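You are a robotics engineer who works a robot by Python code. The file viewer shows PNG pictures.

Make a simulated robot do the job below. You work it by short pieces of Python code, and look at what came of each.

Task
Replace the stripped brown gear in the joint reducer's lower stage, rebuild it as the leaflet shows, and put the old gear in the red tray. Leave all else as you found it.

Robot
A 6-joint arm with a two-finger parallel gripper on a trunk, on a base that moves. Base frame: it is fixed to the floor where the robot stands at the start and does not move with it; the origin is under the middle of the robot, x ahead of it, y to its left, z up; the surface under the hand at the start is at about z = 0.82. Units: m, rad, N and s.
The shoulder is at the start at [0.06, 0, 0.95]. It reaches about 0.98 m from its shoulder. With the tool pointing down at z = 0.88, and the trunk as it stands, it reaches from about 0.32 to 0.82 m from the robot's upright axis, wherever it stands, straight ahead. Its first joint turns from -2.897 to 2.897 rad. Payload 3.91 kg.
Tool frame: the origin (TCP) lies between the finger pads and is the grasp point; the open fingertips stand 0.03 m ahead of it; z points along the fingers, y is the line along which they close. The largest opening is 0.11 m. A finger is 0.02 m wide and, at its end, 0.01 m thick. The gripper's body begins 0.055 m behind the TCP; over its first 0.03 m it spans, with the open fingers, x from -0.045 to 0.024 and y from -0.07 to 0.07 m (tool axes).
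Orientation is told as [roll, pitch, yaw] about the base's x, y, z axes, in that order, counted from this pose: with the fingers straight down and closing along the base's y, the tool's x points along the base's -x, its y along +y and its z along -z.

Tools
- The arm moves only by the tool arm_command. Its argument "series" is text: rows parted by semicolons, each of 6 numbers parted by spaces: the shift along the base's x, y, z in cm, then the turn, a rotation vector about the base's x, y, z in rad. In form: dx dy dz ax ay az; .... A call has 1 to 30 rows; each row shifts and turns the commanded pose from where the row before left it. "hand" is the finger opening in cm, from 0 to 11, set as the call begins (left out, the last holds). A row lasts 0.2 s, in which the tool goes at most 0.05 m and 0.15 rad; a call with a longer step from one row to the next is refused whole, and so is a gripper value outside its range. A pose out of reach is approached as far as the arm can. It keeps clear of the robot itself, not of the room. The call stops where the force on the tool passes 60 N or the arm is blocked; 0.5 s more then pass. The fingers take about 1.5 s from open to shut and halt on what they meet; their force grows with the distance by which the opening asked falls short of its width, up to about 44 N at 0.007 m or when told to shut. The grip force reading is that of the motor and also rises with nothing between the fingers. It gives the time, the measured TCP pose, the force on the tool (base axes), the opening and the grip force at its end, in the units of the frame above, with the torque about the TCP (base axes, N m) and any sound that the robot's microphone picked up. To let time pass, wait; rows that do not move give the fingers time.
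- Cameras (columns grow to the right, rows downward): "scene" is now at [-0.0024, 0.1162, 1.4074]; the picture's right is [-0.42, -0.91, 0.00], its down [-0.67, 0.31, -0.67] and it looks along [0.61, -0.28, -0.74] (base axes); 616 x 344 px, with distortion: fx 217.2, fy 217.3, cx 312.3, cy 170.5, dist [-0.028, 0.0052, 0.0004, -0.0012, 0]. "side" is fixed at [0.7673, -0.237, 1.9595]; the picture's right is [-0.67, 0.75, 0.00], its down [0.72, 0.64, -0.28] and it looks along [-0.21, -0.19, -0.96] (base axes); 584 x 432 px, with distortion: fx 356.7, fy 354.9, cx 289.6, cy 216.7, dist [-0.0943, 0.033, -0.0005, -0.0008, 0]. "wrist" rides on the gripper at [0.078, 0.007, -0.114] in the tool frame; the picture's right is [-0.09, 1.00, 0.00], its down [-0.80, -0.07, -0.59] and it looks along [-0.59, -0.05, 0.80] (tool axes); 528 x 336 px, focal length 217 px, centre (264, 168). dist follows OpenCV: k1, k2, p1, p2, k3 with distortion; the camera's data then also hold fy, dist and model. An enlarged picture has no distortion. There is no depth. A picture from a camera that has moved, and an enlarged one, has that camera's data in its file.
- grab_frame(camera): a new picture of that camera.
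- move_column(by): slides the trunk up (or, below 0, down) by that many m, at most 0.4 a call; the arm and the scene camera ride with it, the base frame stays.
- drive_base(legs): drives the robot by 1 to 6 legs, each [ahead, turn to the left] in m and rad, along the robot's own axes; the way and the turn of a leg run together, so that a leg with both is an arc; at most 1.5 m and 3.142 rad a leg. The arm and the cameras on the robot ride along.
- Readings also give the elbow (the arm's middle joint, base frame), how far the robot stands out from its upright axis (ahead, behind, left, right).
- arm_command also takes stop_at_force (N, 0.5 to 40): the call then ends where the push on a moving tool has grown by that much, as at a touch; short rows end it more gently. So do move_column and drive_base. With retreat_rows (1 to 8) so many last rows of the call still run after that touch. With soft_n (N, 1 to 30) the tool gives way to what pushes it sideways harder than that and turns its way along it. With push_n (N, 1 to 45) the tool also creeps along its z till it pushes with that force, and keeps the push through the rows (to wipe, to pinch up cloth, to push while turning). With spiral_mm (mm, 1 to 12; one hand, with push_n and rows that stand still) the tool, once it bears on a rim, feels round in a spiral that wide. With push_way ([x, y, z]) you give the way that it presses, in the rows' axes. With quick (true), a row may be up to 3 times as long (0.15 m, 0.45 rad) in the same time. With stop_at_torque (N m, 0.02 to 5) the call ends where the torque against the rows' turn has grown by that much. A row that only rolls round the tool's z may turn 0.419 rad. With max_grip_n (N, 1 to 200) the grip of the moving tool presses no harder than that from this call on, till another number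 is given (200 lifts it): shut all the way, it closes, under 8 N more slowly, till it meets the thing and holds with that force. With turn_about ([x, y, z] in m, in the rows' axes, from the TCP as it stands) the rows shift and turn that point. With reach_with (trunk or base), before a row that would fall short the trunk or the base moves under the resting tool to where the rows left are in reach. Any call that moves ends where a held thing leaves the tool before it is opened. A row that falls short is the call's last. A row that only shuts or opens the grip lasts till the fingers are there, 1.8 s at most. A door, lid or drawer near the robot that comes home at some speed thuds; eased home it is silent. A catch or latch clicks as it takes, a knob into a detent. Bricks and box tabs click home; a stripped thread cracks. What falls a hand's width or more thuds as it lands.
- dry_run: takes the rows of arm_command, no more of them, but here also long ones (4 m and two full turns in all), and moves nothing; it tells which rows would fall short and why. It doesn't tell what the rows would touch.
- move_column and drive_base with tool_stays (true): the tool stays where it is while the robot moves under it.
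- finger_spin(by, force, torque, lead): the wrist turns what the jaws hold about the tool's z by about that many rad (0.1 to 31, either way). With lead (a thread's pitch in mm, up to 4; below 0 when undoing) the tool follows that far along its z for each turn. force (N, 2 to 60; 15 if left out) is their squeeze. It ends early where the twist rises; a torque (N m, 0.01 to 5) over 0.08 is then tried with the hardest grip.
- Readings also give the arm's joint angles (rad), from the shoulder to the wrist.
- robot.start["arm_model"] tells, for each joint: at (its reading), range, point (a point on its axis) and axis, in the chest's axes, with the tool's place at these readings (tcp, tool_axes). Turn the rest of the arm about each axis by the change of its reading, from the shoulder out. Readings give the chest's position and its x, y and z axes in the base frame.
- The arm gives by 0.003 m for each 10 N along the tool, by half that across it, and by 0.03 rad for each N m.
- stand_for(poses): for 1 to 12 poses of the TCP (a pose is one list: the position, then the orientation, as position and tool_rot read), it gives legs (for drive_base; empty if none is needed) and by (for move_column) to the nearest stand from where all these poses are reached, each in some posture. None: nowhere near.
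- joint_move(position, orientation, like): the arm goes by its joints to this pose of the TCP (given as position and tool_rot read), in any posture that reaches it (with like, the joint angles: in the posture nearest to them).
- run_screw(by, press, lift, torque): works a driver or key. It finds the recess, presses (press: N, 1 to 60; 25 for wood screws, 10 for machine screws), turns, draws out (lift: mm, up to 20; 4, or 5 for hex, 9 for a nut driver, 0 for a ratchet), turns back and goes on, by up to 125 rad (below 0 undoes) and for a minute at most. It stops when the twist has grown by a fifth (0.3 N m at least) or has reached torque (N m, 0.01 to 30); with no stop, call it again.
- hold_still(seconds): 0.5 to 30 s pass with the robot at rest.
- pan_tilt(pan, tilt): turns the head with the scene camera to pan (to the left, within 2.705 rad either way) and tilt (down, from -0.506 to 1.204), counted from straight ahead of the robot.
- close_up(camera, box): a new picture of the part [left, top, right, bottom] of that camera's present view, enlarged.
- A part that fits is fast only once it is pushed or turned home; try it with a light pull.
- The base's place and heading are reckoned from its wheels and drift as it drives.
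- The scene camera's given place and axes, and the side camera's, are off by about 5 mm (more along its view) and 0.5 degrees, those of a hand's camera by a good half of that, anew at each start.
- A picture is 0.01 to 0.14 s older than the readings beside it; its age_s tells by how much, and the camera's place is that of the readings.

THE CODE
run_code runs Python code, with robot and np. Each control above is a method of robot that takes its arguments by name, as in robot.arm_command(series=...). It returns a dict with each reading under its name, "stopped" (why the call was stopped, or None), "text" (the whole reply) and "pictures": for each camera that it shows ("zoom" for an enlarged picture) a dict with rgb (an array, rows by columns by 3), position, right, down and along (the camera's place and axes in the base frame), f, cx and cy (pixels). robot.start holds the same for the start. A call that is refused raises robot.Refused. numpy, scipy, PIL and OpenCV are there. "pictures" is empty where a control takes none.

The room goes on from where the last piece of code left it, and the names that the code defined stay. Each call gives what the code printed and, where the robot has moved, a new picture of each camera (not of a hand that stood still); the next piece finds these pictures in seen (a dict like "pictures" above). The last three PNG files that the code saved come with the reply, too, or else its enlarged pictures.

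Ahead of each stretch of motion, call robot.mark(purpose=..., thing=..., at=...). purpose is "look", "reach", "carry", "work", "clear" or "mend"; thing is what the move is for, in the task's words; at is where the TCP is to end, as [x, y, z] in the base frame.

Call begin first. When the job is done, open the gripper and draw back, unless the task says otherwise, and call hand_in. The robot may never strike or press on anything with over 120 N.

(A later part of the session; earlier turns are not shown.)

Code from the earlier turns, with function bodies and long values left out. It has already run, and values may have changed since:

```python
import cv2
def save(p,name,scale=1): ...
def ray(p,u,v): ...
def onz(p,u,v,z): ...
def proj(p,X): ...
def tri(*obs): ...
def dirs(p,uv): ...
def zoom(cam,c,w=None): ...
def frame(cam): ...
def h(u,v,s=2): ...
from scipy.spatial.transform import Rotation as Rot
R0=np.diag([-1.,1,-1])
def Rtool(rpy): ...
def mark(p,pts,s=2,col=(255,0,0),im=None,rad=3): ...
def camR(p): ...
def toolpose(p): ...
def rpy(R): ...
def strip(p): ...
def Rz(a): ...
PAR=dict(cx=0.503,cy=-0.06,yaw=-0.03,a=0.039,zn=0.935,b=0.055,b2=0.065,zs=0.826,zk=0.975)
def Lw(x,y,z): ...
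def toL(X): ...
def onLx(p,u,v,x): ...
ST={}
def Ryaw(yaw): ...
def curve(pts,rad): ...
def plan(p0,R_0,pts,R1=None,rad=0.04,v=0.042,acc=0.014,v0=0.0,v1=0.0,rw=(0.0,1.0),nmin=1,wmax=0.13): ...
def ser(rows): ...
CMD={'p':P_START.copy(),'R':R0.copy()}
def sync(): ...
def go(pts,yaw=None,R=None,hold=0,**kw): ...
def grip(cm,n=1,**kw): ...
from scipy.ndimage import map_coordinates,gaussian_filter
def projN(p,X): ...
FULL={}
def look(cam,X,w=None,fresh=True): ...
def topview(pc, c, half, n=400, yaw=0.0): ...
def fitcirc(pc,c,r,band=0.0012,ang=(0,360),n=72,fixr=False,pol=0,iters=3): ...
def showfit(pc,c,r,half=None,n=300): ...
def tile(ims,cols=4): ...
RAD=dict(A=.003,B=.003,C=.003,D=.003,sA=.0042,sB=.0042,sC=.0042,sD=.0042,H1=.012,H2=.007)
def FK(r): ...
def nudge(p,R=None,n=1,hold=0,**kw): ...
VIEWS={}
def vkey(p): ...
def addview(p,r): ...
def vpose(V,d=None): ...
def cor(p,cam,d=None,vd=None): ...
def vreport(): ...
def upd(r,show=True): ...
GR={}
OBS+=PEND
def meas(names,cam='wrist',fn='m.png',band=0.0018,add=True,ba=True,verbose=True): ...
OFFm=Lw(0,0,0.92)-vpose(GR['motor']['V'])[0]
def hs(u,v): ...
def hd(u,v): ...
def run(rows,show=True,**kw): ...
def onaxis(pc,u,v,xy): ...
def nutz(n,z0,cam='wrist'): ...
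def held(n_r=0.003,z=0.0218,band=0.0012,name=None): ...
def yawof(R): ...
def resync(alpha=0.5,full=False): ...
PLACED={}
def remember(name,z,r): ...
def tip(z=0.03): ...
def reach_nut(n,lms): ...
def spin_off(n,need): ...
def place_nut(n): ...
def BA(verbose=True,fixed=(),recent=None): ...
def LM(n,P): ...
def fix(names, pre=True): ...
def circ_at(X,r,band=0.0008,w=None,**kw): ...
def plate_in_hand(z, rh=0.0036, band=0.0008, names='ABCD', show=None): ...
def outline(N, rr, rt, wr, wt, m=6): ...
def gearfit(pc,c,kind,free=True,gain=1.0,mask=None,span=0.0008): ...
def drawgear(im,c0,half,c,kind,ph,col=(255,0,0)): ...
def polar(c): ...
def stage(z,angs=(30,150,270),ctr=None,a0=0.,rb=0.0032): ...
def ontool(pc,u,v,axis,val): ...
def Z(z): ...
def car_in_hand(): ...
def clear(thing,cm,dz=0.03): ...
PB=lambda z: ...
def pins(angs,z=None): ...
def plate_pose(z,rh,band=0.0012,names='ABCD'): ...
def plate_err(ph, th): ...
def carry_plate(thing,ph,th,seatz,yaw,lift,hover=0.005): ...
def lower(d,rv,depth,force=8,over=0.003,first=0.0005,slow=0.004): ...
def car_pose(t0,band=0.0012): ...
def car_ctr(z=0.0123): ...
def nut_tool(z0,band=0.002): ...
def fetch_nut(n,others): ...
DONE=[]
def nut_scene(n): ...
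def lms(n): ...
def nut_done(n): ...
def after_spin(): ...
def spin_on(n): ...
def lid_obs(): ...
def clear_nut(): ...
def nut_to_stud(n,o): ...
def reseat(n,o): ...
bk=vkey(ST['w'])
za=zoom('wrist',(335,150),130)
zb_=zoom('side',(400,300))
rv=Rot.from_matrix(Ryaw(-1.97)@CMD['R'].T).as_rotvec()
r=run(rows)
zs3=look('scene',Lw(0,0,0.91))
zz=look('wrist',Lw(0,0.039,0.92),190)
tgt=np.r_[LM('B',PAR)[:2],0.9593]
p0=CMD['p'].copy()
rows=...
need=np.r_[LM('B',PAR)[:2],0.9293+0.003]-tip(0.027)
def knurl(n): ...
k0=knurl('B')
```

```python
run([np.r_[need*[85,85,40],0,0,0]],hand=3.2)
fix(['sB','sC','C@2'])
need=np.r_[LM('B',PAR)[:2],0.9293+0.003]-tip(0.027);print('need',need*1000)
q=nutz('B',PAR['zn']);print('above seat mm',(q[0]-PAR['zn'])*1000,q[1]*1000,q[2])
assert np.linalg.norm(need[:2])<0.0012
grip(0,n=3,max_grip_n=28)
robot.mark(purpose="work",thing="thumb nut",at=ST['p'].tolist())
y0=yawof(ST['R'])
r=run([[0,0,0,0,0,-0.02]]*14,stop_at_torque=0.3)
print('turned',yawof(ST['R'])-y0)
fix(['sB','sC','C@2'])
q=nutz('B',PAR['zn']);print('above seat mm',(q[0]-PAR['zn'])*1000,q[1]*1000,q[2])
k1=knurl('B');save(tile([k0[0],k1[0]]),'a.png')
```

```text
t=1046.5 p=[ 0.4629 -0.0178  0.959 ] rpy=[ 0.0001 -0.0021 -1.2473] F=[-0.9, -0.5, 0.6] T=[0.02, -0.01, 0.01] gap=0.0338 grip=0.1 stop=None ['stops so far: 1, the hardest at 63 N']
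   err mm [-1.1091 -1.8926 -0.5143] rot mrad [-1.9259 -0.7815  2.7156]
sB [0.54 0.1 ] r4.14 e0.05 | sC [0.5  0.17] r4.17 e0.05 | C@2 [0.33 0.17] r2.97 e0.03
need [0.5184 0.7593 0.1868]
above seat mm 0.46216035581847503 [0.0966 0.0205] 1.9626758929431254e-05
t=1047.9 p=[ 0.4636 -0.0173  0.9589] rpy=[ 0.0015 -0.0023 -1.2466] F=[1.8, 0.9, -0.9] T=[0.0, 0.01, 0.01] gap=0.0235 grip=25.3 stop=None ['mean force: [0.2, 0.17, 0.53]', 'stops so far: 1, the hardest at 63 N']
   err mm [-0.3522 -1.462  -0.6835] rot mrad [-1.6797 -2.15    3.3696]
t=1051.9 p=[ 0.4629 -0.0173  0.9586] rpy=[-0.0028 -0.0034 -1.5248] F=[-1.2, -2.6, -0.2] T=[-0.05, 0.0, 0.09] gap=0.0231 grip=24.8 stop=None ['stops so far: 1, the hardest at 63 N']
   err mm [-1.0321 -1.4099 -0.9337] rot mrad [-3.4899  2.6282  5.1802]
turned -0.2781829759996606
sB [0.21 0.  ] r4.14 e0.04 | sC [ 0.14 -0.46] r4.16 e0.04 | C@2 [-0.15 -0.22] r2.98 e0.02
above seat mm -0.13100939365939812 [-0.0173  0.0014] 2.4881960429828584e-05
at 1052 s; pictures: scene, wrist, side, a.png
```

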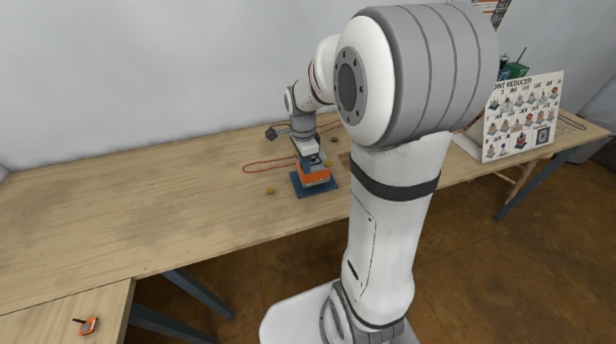

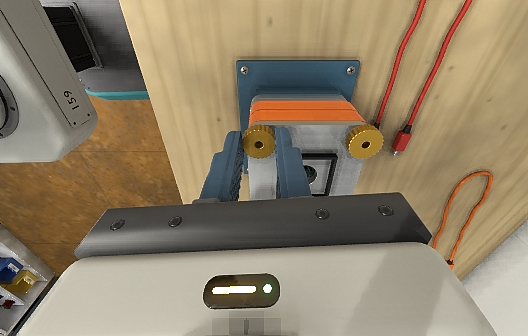

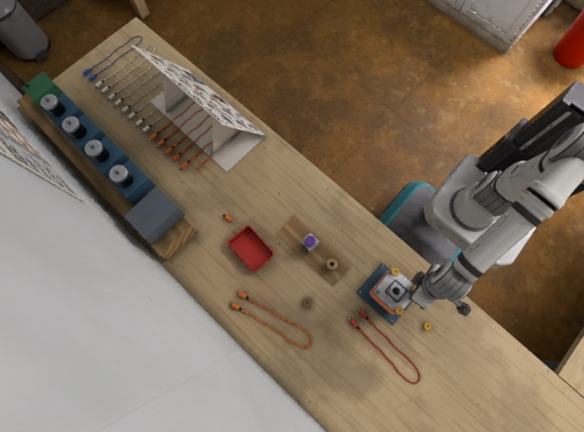

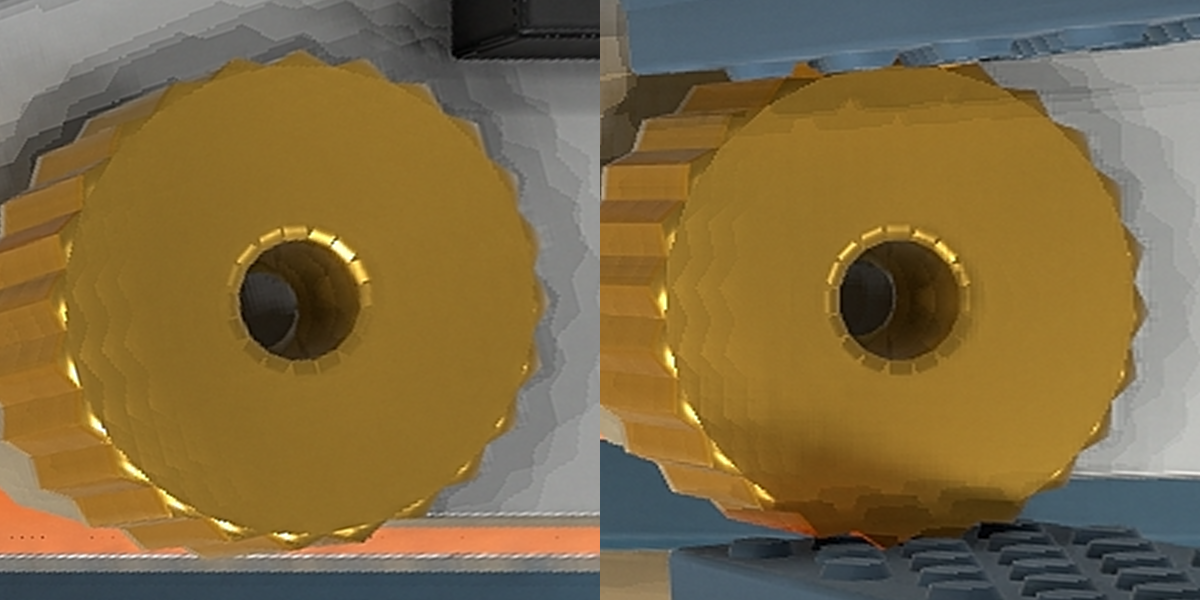

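```python
grip(0,n=2,max_grip_n=200)
y0=yawof(ST['R'])
r=run([[0,0,0,0,0,-0.04]]*7,stop_at_torque=0.3)
print('turned',yawof(ST['R'])-y0)
fix(['sB','sC','C@2'])
q=nutz('B',PAR['zn']);print('above seat mm',(q[0]-PAR['zn'])*1000,q[1]*1000,q[2],tip())
k2=knurl('B');save(tile([k1[0],k2[0]]),'a.png')
zs3=look('scene',LM('B',PAR));save(zs3,'b.png',2)
```

```text
t=1052.5 p=[ 0.4627 -0.0174  0.9589] rpy=[-0.0012 -0.0063 -1.5313] F=[-2.4, -2.4, 0.3] T=[-0.08, -0.14, 0.13] gap=0.0226 grip=42.2 stop=None ['mean force: [-1.3, -2.86, 0.49]', 'stops so far: 1, the hardest at 63 N']
   err mm [-1.2891 -1.4819 -0.6753] rot mrad [-6.3344  0.9451 -1.3394]
t=1056.1 p=[ 0.4631 -0.0173  0.9583] rpy=[-0.0044 -0.0041 -1.7678] F=[-0.1, -0.1, 0.6] T=[-0.02, -0.06, -0.25] gap=0.023 grip=43.3 stop=stopped in row 7: the torque grew by the amount asked; the commanded pose is now the measured one ['stops so far: 1, the hardest at 63 N', 'stopped in row 7: the torque grew by the amount asked; the commanded pose is now the measured one']
   err mm [-0.901  -1.4028 -1.3043] rot mrad [-3.0216  5.1724 42.1906]
turned -0.23646473698847914
sB [ 0.15 -0.04] r4.15 e0.04 | sC [-0.03 -0.03] r4.14 e0.04 | C@2 [-0.19  0.15] r2.98 e0.02
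above seat mm 0.14154284071254963 [ 0.0441 -0.015 ] 2.201108306844183e-05 [ 0.4629 -0.0173  0.9286]
at 1056 s; pictures: scene, wrist, side, a.png, b.png
```

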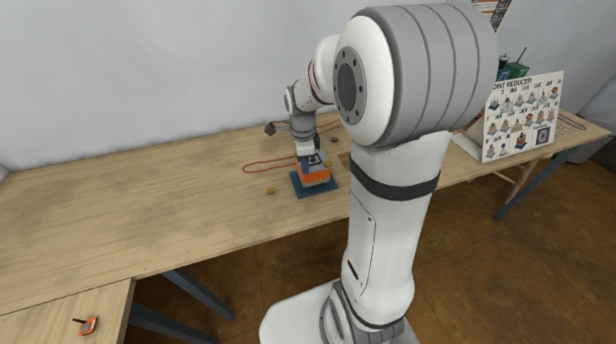

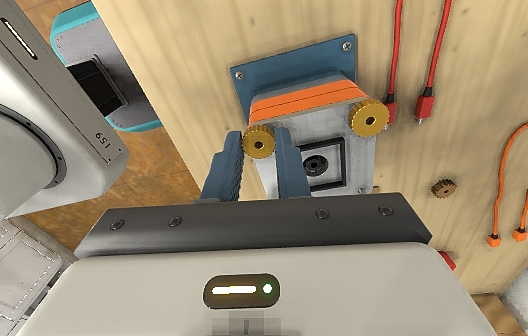

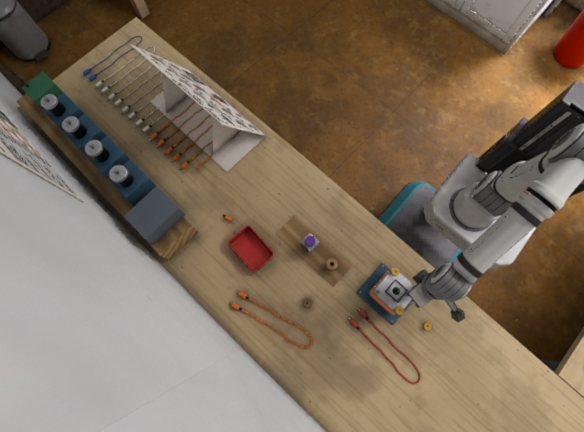

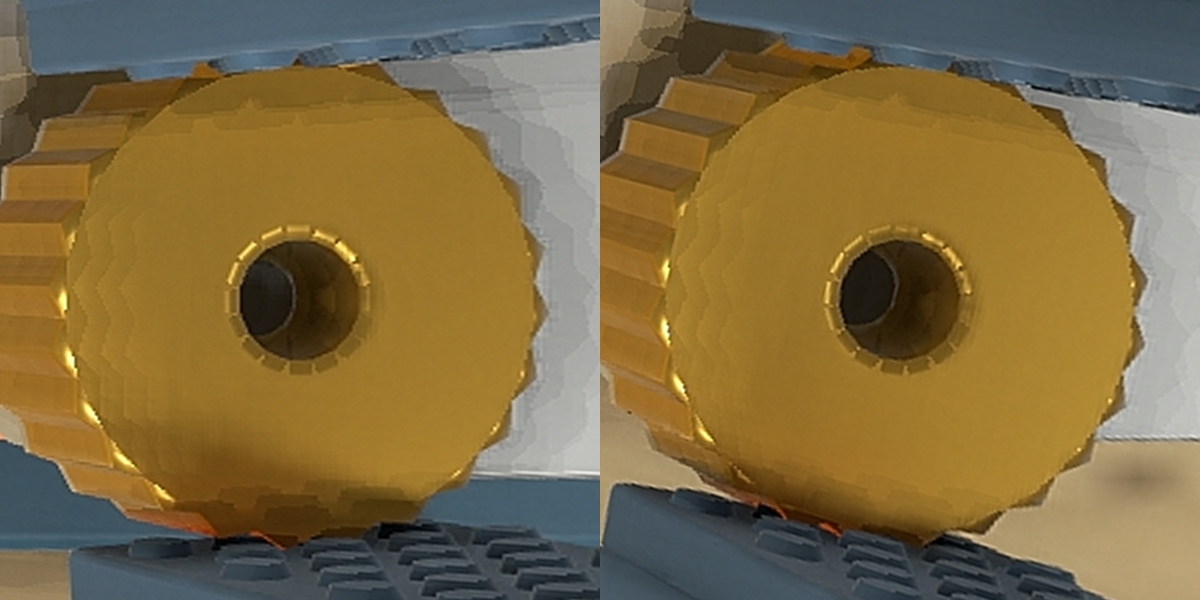

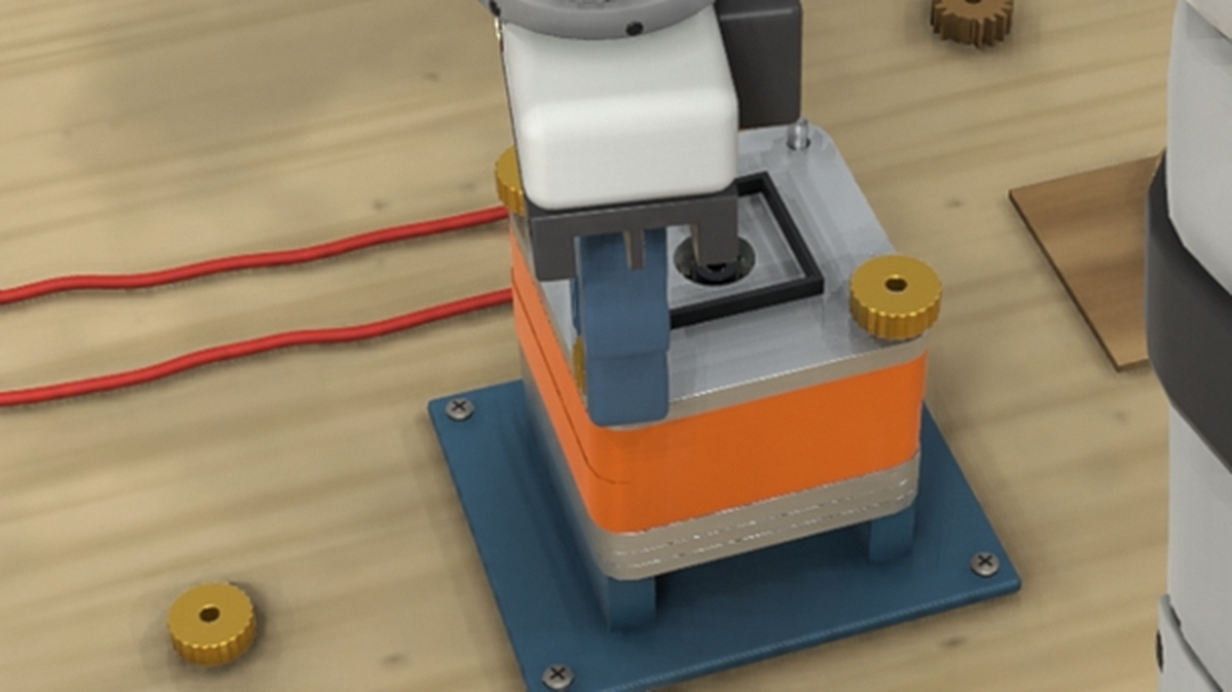

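```python
def unwrap(k,r0,r1,dz=0.0,n=1440,m=60):
    _,pc,c=k;th=np.radians(np.arange(n)*360/n)+PAR['yaw'];rr=np.linspace(r0,r1,m)
    X=c+np.stack([rr[:,None]*np.cos(th),rr[:,None]*np.sin(th),np.zeros((m,n))+dz],-1);uv=projN(pc,X).astype(np.float32)
    return cv2.remap(pc['rgb'],uv[...,0],uv[...,1],cv2.INTER_CUBIC)
ims=[]
for k in (k0,k1,k2):
    u=unwrap(k,0.0029,0.0039,0.0002);ims.append(u)
    g_=u[18:42].astype(float).sum(-1).mean(0);g_=g_/gaussian_filter(g_,30,mode='wrap')-1;g_=np.minimum(g_,0)
    a=np.radians(np.arange(1440)/4);print('facet phase',np.degrees(np.angle((-g_*np.exp(16j*a)).sum()))/16%22.5,end='  ')
    u=unwrap(k,0.0113,0.0130,-0.0003);ims.append(u)
    g_=(u[...,0].astype(float)-u[...,2])[25:45].mean(0);w_=((a>np.radians(235))&(a<np.radians(325)));g_=(g_-gaussian_filter(g_,40,mode='wrap'))*w_
    print('knurl phase',np.degrees(np.angle((g_*np.exp(24j*a)).sum()))/24%15)
save(np.vstack(ims),'a.png')
```

```text
facet phase 15.997102759795531  knurl phase 14.576069237800317
facet phase 13.999354431439386  knurl phase 11.79567835381808
facet phase 6.845105624636395  knurl phase 4.374166492299442
at 1056 s; pictures: a.png
```

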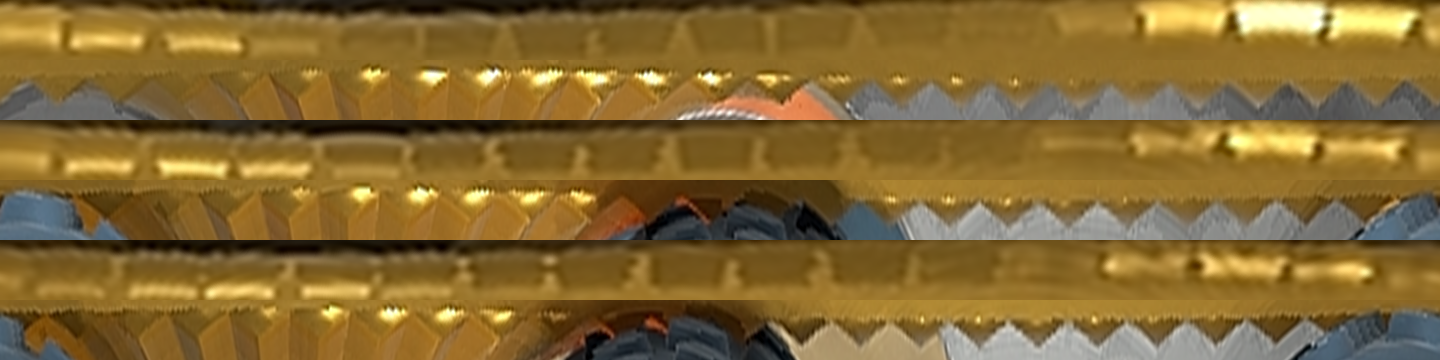

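```python
robot.mark(purpose="clear",thing="thumb nut",at=(ST['p']+[0,0,0.025]).tolist())
grip(4.0)
fix(['sB','sC','C@2'])
k3=knurl('B');u=unwrap(k3,0.0113,0.0130,-0.0003);a=np.radians(np.arange(1440)/4)
g_=(u[...,0].astype(float)-u[...,2])[25:45].mean(0);w_=((a>np.radians(235))&(a<np.radians(325)));g_=(g_-gaussian_filter(g_,40,mode='wrap'))*w_
print('knurl phase',np.degrees(np.angle((g_*np.exp(24j*a)).sum()))/24%15)
lid_obs()
nut_done('B');after_spin()
ZF=0.025
o=fetch_nut('C',[])
o=nut_to_stud('D',o)
```

```text
t=1056.8 p=[ 0.4631 -0.0173  0.9585] rpy=[-0.0063 -0.0043 -1.7588] F=[-0.9, -0.9, 0.4] T=[0.03, 0.0, 0.0] gap=0.0399 grip=0.0 stop=None ['mean force: [0.21, -0.32, -0.05]', 'stops so far: 1, the hardest at 63 N']
   err mm [-0.8961 -1.3687 -1.1029] rot mrad [-2.8969  7.0616 51.2155]
sB [-0.3  -0.05] r4.15 e0.04 | sC [-0.34 -0.02] r4.15 e0.04 | C@2 [-0.2  0. ] r2.98 e0.02
knurl phase 4.4298815673115515
lid hole [ -0.2651  -0.2464 921.2742] 0.011684097631323019 0.00010469545010964414
sun hub [ -0.5624  -0.3745 919.0742] 0.006556756934088139 0.00019041458327117905
tD(BAD) [ 0.23 -0.14] r1.96 e0.20
t=1060.9 p=[0.4993 0.0996 0.8585] rpy=[-0.0004  0.0005  0.1241] F=[0.4, -1.0, 0.3] T=[0.01, 0.03, -0.01] gap=0.0399 grip=0.0 stop=None ['stops so far: 1, the hardest at 63 N']
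   err mm [0.4148 0.4193 1.3846] rot mrad [-0.4411  0.469   1.6309]
sB [ 0.6  -0.35] r4.18 e0.04 | sC [ 0.98 -0.35] r4.19 e0.04
  nut in tool [-0.24 -0.48 26.  ] 3.0 0.026
t=1063.0 p=[0.4994 0.0994 0.8576] rpy=[-0.0007  0.0018  0.124 ] F=[-0.5, 0.4, 0.8] T=[0.02, -0.03, 0.05] gap=0.0237 grip=21.1 stop=None ['mean force: [-0.14, -0.31, 0.81]', 'stops so far: 1, the hardest at 63 N']
   err mm [0.3483 0.5112 1.276 ] rot mrad [-0.9051  1.6739  1.4518]
sB [0.4  0.25] r4.18 e0.04 | sC [0.52 0.28] r4.19 e0.04
  nut in tool [-0.06  0.02 25.38] 3.0 0.022
t=1065.6 p=[ 0.5399 -0.0987  0.974 ] rpy=[-0.0024  0.0025  0.1238] F=[0.1, 0.6, 0.2] T=[0.01, -0.02, 0.03] gap=0.0237 grip=21.6 stop=None ['stops so far: 1, the hardest at 63 N']
   err mm [ 1.1326 -0.7846  1.7182] rot mrad [-2.638   2.1664  1.2645]
sD [-0.09 -0.91] r4.16 e0.04 | H2 [-0.08 -1.  ] r7.12 e0.03 | A@2 [-0.15 -0.64] r2.98 e0.02 | B@2 [-0.15 -0.63] r3.00 e0.02 | C@2 [-0.2  -0.73] r2.97 e0.03
  nut in tool [-0.09  0.03 25.38] 2.99 0.017
  need [-1.25  0.79 -5.12] [-0.0015  0.0024  0.1239]
t=1066.1 p=[ 0.5378 -0.0978  0.9714] rpy=[-0.0017  0.0021  0.1234] F=[0.6, -0.3, 0.0] T=[0.0, 0.01, 0.01] gap=0.0237 grip=21.5 stop=None ['stops so far: 1, the hardest at 63 N']
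   err mm [ 0.1085 -0.5297  1.2817] rot mrad [-1.9378  1.8317  0.8808]
sD [-1.14 -0.5 ] r4.16 e0.04 | H2 [-1.15 -0.44] r7.11 e0.04 | A@2 [-1.08 -0.38] r2.98 e0.03 | B@2 [-1.11 -0.4 ] r2.99 e0.02 | C@2 [-1.15 -0.46] r2.97 e0.02
  nut in tool [-0.09  0.04 25.38] 2.99 0.017
  need [-0.11  0.11 -2.65] [-0.0014  0.0018  0.1234]
t=1068.0 p=[ 0.5391 -0.098   0.9638] rpy=[-0.0022 -0.0023  0.1247] F=[2.6, -0.7, -1.1] T=[-0.02, -0.05, 0.03] gap=0.0232 grip=21.6 stop=stopped in row 7: the force on the tool changed by as much as was asked; the commanded pose now lies on the row's line, as far along as the tool got ['stops so far: 1, the hardest at 63 N', "stopped in row 7: the force on the tool changed by as much as was asked; the commanded pose now lies on the row's line, as far along as the tool got"]
   err mm [ 1.4329 -0.8539  0.    ] rot mrad [-1.8762 -2.5297  2.1382]
sD [ 0.47 -0.77] r4.17 e0.04 | H2 [ 0.58 -0.86] r7.12 e0.03 | A@2 [ 0.49 -0.73] r3.00 e0.02 | B@2 [ 0.4  -0.53] r3.01 e0.02 | C@2 [ 0.55 -0.55] r2.96 e0.03
  nut in tool [-0.14  0.05 25.38] 2.99 0.017
  nut above seat mm 4.099937507752283 off axis [ 0.0346 -0.0208]
at 1068 s; pictures: scene, wrist, side, a.png, b.png
```

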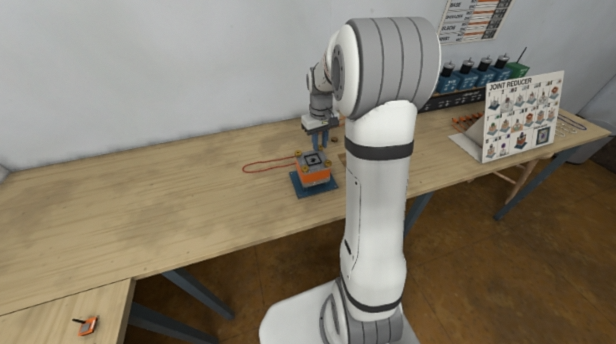

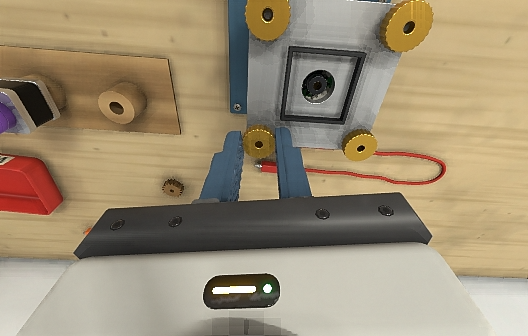

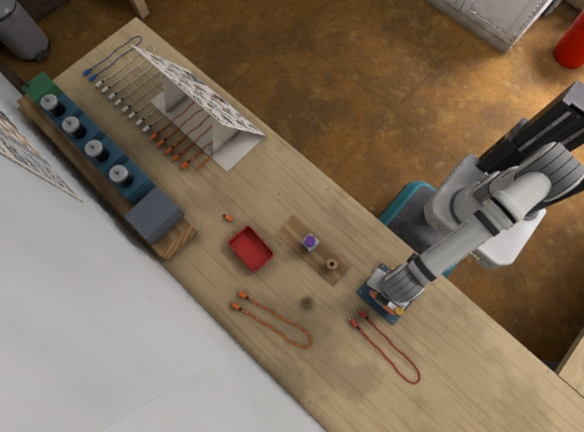

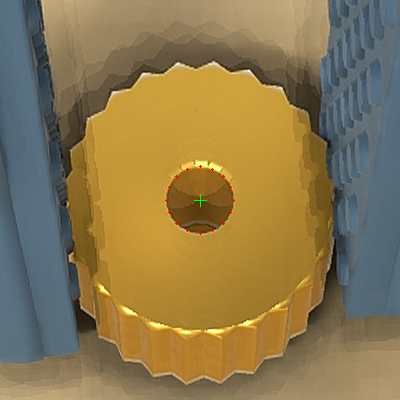

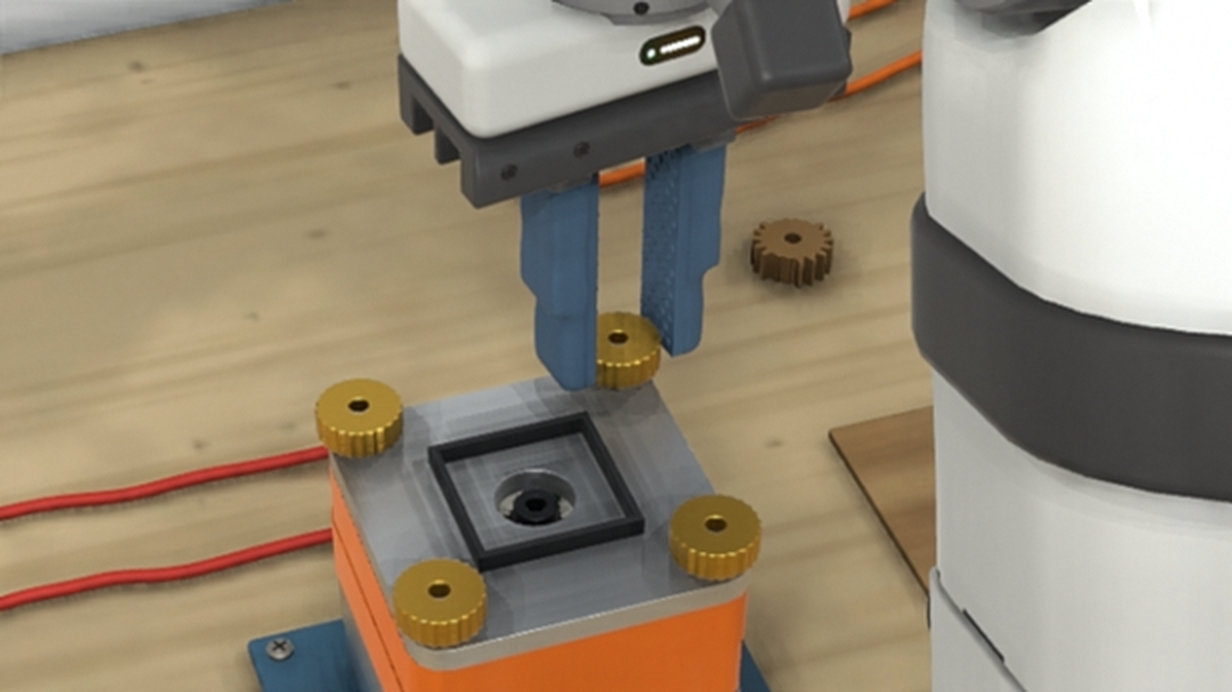

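```python
lid_obs();print([round((PAR[n+'@2z']-PAR['zn'])*1000,2) for n in 'ABC'])
robot.mark(purpose="work",thing="thumb nut",at=(ST['p']-[0,0,0.004]).tolist())
r=robot.finger_spin(by=18.4,force=20,torque=0.3,lead=1.0);upd(r)
fix(['sA','sC','sD','A@2','B@2','C@2','H2'])
q=nutz('D',PAR['zn']+0.0013);print('above seat mm',(q[0]-PAR['zn'])*1000,q[1]*1000,q[2],'tip',tip(),(tip(0.027)-LM('D',PAR))*1000,rpy(ST['R']))
save(q[3],'a.png')
```

```text
lid hole [ -0.0818  -0.415  921.3044] 0.011468154394965171 2.721191500677355e-05
sun hub [ -0.4259  -0.5699 919.1044] 0.006389660830959542 9.485142488513182e-05
[np.float64(-0.03), np.float64(0.12), np.float64(0.1)]
t=1126.3 p=[ 0.5389 -0.0973  0.9616] rpy=[ 0.0037 -0.0081 -2.5808] F=[-0.4, -0.5, -0.5] T=[0.01, 0.03, -0.02] gap=0.0364 grip=0.0 stop=None ['mean force: [-0.15, -0.16, -0.33]', 'stops so far: 1, the hardest at 63 N', 'fingers rolled: 18.396', 'strokes: 7']
sA(BAD) [-0.43 -0.49] r4.58 e0.26 | sC [ 0.33 -0.01] r4.18 e0.04 | sD [ 0.27 -0.26] r4.18 e0.03 | A@2(BAD) [ 0.74 -0.42] r3.42 e0.24 | B@2(BAD) [-0.06  0.07] r3.61 e0.05 | C@2(BAD) [-0.23  0.36] r3.37 e0.16 | H2 [ 0.01 -0.65] r7.15 e0.03
above seat mm 1.4486899081871396 [-0.0258  0.054 ] 3.547457984620856e-05 tip [ 0.5385 -0.0975  0.9312] [-0.3259 -0.0833  0.0605] [ 0.0034 -0.0082 -2.5804]
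at 1126 s; pictures: scene, wrist, side, a.png
```

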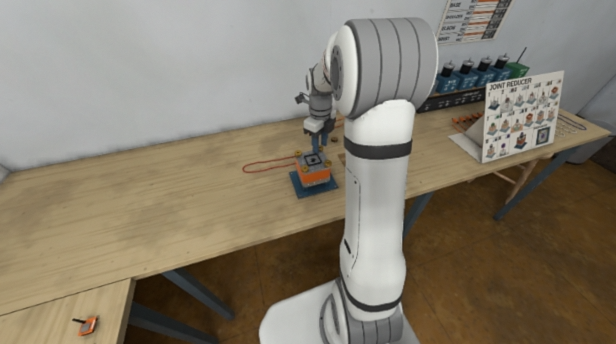

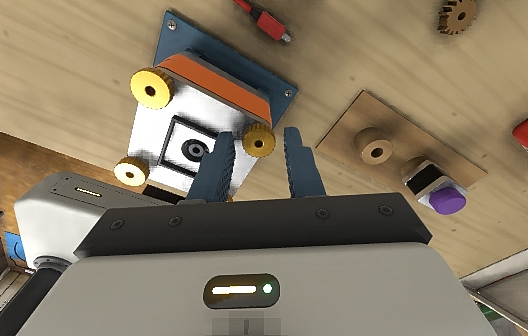

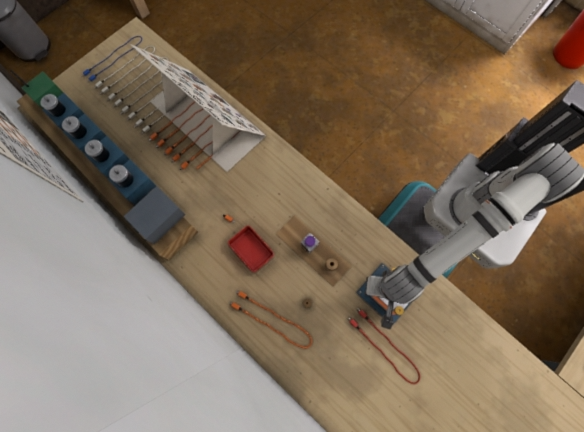

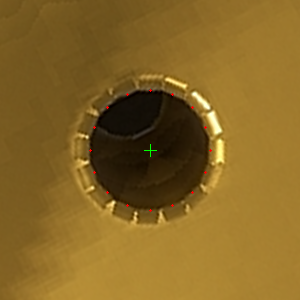

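```python
import inspect
print(ST['p'], rpy(ST['R']))
print(PAR)
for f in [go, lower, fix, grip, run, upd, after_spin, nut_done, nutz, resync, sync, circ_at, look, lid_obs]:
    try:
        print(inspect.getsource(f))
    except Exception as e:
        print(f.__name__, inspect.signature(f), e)
print(GR.keys(), PLACED.keys(), OFFm)
print(GR['motor'], PLACED)
```

```text
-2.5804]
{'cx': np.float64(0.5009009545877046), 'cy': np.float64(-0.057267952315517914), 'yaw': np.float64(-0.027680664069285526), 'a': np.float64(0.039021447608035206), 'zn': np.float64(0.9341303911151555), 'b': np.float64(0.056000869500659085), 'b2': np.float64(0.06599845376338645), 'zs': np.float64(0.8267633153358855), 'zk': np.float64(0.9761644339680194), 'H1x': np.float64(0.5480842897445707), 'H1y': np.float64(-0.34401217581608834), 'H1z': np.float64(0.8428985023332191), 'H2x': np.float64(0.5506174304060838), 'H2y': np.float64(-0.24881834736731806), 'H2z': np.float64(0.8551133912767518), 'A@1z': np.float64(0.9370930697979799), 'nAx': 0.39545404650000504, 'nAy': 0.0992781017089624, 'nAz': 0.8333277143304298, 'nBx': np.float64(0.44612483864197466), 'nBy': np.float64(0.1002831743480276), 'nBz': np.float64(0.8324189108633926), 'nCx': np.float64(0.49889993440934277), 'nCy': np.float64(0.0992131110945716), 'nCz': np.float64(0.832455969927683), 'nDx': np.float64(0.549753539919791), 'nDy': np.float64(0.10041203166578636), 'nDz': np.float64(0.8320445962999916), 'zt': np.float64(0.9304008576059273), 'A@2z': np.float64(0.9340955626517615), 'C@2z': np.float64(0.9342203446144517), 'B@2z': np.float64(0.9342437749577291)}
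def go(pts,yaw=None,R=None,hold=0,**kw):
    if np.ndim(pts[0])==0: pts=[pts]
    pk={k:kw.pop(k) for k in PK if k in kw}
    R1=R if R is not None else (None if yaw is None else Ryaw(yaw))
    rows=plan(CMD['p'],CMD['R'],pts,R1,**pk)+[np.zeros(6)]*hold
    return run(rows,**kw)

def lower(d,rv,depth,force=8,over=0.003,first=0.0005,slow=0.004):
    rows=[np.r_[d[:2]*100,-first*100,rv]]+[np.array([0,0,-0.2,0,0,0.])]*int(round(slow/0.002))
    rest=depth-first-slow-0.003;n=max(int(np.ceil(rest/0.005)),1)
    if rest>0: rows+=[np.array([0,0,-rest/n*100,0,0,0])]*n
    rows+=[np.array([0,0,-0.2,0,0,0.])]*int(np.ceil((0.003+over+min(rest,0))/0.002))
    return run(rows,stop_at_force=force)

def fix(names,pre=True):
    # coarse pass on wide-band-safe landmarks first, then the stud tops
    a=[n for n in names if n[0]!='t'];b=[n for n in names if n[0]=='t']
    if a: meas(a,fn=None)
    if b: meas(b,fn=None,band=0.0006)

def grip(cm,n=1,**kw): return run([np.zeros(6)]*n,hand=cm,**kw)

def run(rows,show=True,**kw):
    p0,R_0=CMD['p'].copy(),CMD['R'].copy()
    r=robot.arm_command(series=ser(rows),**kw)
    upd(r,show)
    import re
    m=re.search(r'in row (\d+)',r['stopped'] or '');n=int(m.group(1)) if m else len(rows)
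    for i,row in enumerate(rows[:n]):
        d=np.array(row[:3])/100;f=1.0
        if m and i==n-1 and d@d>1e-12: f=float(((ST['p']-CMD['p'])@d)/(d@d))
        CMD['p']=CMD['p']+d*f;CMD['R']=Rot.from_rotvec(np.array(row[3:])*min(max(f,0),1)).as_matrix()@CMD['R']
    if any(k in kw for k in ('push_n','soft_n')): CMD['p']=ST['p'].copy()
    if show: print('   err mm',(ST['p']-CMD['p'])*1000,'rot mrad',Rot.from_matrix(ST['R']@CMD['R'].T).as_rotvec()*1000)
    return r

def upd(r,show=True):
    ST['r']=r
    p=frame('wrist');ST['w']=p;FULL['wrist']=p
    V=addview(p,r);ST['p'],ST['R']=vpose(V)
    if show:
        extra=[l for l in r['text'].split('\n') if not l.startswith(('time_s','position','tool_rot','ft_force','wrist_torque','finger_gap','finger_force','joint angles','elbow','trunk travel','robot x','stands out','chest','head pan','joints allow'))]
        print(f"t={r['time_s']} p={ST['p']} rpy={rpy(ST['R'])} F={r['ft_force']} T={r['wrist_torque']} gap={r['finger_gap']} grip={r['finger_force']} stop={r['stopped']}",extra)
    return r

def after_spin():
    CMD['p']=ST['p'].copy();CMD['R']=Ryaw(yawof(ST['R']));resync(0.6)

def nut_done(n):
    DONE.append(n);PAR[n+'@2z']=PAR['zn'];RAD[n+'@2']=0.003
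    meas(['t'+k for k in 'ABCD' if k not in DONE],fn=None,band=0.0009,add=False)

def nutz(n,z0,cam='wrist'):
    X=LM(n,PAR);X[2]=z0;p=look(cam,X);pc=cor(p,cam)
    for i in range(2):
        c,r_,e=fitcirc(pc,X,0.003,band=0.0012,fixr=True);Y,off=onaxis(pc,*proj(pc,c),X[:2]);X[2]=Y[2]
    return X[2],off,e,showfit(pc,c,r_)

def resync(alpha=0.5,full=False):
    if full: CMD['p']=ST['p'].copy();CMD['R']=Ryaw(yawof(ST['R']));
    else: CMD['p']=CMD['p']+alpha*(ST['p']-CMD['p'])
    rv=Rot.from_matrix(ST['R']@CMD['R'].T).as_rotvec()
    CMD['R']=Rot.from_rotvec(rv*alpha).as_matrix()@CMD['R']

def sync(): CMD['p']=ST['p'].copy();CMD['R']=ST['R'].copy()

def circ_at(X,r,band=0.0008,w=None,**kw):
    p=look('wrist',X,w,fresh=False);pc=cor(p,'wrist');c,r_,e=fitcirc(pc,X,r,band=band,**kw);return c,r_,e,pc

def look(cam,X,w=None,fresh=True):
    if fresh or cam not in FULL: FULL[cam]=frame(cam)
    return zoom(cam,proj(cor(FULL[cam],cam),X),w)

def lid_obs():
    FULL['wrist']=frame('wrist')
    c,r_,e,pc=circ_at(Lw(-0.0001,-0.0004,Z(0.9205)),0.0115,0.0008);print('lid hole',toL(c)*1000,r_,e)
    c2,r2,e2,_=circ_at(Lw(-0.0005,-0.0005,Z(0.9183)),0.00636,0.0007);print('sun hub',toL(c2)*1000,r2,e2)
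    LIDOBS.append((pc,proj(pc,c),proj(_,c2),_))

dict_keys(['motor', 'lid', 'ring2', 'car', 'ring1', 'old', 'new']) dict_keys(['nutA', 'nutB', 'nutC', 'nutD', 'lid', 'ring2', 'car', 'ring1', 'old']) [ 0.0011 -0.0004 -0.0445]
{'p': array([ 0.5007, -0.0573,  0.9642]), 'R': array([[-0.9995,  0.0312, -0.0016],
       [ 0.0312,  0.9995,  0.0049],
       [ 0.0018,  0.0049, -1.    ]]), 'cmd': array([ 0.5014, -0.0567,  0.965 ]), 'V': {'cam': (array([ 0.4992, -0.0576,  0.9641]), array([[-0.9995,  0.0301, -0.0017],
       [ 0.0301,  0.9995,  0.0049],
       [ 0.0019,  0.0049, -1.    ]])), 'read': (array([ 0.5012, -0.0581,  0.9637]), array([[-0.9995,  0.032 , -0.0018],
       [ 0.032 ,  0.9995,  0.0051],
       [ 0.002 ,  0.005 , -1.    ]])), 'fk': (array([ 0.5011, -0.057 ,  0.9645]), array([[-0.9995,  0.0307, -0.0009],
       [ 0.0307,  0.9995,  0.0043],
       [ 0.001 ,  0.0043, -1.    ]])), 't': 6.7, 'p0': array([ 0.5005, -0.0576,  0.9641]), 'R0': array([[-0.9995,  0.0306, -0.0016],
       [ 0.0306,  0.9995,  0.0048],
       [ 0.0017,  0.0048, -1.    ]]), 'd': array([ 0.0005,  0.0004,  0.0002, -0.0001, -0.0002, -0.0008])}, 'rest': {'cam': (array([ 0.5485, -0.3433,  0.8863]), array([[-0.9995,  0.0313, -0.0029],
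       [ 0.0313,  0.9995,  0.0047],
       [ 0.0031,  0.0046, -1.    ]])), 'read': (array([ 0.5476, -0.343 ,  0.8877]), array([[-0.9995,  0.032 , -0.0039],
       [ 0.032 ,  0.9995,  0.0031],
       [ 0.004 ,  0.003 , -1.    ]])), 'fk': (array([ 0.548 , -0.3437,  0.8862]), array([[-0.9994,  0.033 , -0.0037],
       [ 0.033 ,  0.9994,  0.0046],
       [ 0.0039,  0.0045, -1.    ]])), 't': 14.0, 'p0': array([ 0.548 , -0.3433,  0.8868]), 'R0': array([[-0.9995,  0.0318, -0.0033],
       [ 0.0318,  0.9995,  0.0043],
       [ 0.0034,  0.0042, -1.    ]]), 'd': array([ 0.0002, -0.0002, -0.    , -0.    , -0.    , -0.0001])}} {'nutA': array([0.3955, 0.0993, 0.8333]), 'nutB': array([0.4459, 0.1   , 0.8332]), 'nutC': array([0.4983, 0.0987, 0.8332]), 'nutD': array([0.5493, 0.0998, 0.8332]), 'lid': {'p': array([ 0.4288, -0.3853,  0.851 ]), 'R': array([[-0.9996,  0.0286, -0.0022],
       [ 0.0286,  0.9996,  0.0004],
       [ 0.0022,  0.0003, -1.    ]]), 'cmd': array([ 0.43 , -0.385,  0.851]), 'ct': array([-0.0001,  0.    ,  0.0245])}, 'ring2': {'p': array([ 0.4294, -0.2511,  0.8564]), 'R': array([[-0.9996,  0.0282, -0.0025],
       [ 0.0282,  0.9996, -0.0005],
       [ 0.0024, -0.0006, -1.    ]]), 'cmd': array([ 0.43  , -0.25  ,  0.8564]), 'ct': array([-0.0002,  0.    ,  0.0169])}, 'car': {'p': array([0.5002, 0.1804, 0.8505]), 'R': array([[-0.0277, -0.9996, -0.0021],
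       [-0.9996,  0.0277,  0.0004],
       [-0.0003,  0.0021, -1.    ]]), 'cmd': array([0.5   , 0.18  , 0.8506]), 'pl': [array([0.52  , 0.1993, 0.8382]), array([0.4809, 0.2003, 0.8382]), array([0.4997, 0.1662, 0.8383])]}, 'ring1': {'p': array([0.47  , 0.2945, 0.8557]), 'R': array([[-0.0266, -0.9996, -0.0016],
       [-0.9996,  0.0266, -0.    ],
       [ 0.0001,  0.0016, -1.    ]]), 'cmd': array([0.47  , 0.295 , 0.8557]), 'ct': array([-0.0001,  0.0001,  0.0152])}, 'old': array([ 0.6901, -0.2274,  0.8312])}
at 1126 s; pictures: none, as the robot has not moved
```

```python
robot.mark(purpose='work',thing='thumb nut',at=[0.5389,-0.0973,0.9597])
r=robot.finger_spin(by=10,force=20,torque=0.3,lead=1.0); upd(r)
print(r['text'])
z,off,e,im=nutz('D',PAR['zn']); print('nut D height vs original mm',(z-PAR['zn'])*1000,off,e)
print('tip',tip())
```

```text
t=1171.0 p=[ 0.5393 -0.0974  0.9586] rpy=[-0.0118  0.0014 -0.7538] F=[-0.7, -0.2, 0.3] T=[-0.02, -0.04, 0.02] gap=0.0371 grip=0.0 stop=the twist at the wrist rose to the torque asked for ['mean force: [-0.2, -0.05, 0.24]', 'stops so far: 1, the hardest at 63 N', 'fingers rolled: 7.592', 'strokes: 5', 'stopped: the twist at the wrist rose to the torque asked for']
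time_s: 1171.0
position: [0.5396, -0.097, 0.9588]
tool_rot: [-0.012, 0.001, -0.754]
ft_force: [-0.7, -0.2, 0.3]
mean force: [-0.2, -0.05, 0.24]
wrist_torque: [-0.02, -0.04, 0.02]
finger_gap: 0.0371
finger_force: 0.0
joint angles: [0.195, 0.298, 0.0, 1.812, -0.01, 1.038, 0.564]
elbow: [0.21, -0.0304, 1.3209]
trunk travel left (down, up): [-0.375, 0.235]
robot x, y, heading: [-0.0036, -0.0005, -0.001]
stands out: [0.596, 0.26, 0.263, 0.263]
chest position: [-0.0003, -0.0003, 0.9506]
chest axes: [[1.0, 0.0, -0.0001], [0.0, 1.0, 0.0], [0.0001, 0.0, 1.0]]
head pan, tilt: [-0.351, 0.801]
stops so far: 1, the hardest at 63 N
fingers rolled: 7.592
strokes: 5
stopped: the twist at the wrist rose to the torque asked for
nut D height vs original mm 0.22383957201022042 [-0. -0.] 1.7381195350079552e-05
tip [ 0.5391 -0.0976  0.9286]
at 1171 s; pictures: scene, wrist, side, 1378_zoom.png
```

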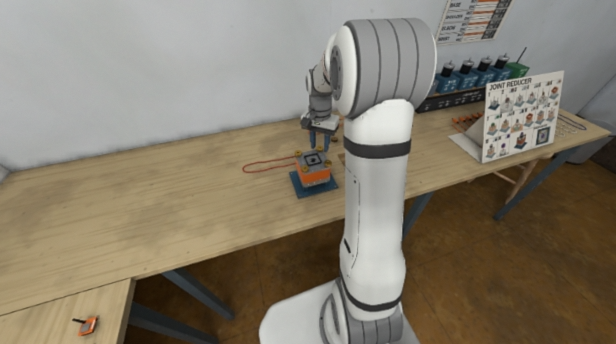

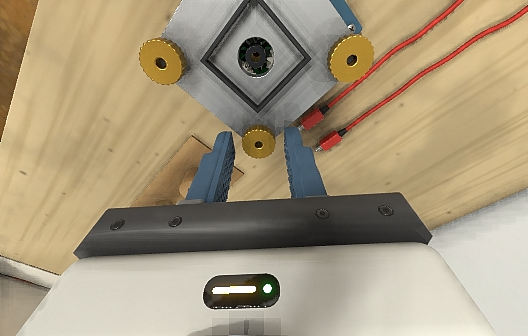

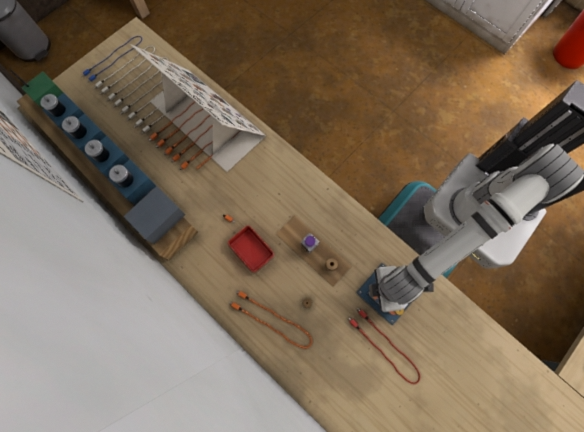

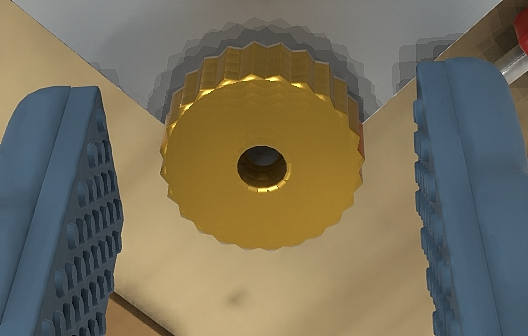

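```python
DONE.append('D');PAR['D@2z']=z;RAD['D@2']=0.003
after_spin()
print(CMD)
p=look('wrist',Lw(0,0,0.92),90);save(p,'a.png',1.5)
p=look('side',np.array([0.548,-0.344,0.86]),100);save(p,'b.png',1.5)
p=look('side',np.array([0.68,-0.48,0.83]),100);save(p,'c.png',1.5)
```

```text
{'p': array([ 0.5393, -0.0974,  0.9586]), 'R': array([[-0.7291,  0.6844, -0.0055],
       [ 0.6844,  0.7291, -0.0046],
       [ 0.0008, -0.0071, -1.    ]])}
at 1171 s; pictures: a.png, b.png, c.png
```

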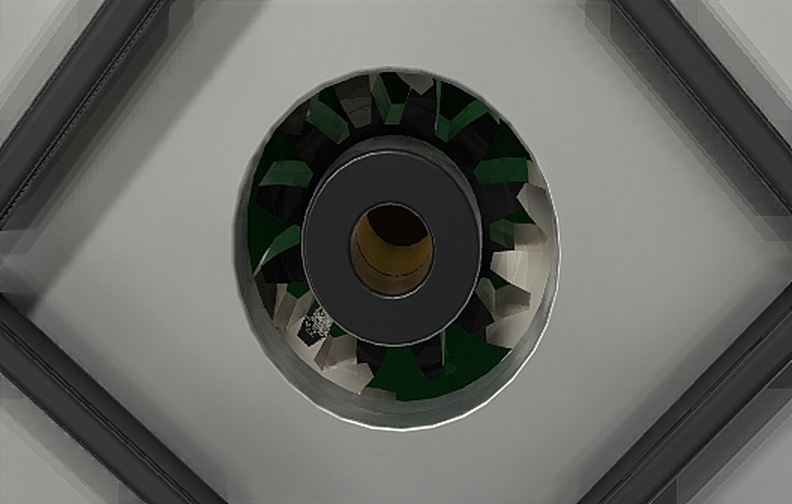

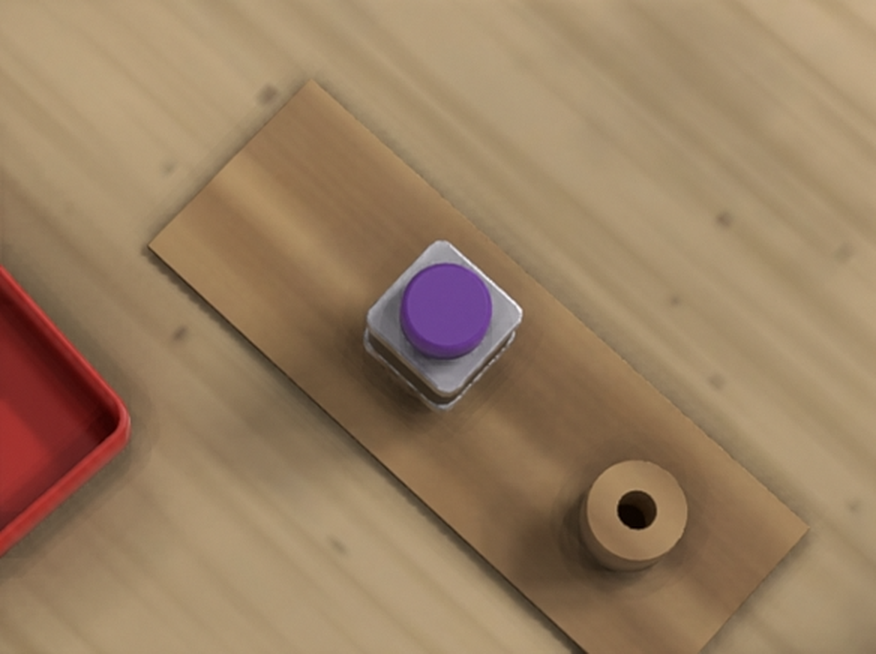

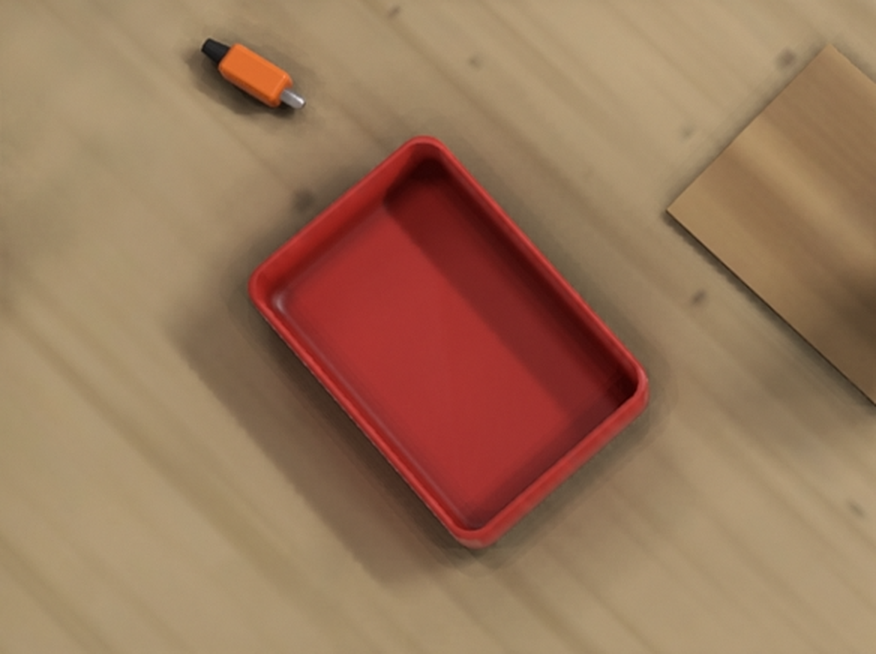

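```python
meas(['A@2','B@2','C@2','D@2','sA','sB','sC','sD'],fn='m.png',band=0.0012)
print(PAR['cx'],PAR['cy'],PAR['yaw'])
lid_obs()
c,r_,e,pc=circ_at(Lw(-0.0005,-0.0005,Z(0.9183)),0.003,0.0007);print('bore',toL(c)*1000,r_,e)
pcw=cor(FULL['wrist'],'wrist')
# motor knob from side
X=np.array([0.549,-0.3437,0.876]);p=look('side',X,60);pcs=cor(p,'side')
c,r_,e=fitcirc(pcs,X,0.0145,band=0.003);print('knob (side)',c,r_,e)
X=LM('H2',PAR);p=look('side',X,60);pc2=cor(p,'side');c2,r2,e2=fitcirc(pc2,X,RAD['H2'],band=0.003);print('H2 side',c2-X,r2,e2)
from PIL import Image
Image.fromarray(topview(pcs,[0.549,-0.3437,0.8665],0.035,500)).save('a.png')
print(Z(0.9205),Z(0.9183),tip())
```

```text
A@2 [-0.12 -0.02] r3.02 e0.02 | C@2 [0.15 0.08] r3.00 e0.02 | D@2 [-0.02 -0.01] r2.99 e0.02 | sA(BAD) [-0.35  0.81] r4.72 e0.25 | sC(BAD) [0.25 0.25] r4.08 e0.08 | sD(BAD) [-0.75 -0.4 ] r3.77 e0.23
0.5009002682961502 -0.05726583218398701 -0.027687078677268363
lid hole [ -0.0543  -0.327  921.3005] 0.011534801628997957 4.878321184272061e-05
sun hub [ -0.4052  -0.5448 919.1005] 0.006437601561723676 5.463506348678997e-05
bore [ -0.3889  -0.5952 919.1005] 0.002975031516435351 3.326975115364563e-05
knob (side) [ 0.5471 -0.3443  0.876 ] 0.01624035398375305 0.0001427011960402052
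H2 side [0.0002 0.     0.    ] 0.007066735922554713 4.870620401505174e-05
0.9213004677839898 0.9191004677839898 [ 0.5391 -0.0976  0.9284]
at 1171 s; pictures: m.png, a.png
```

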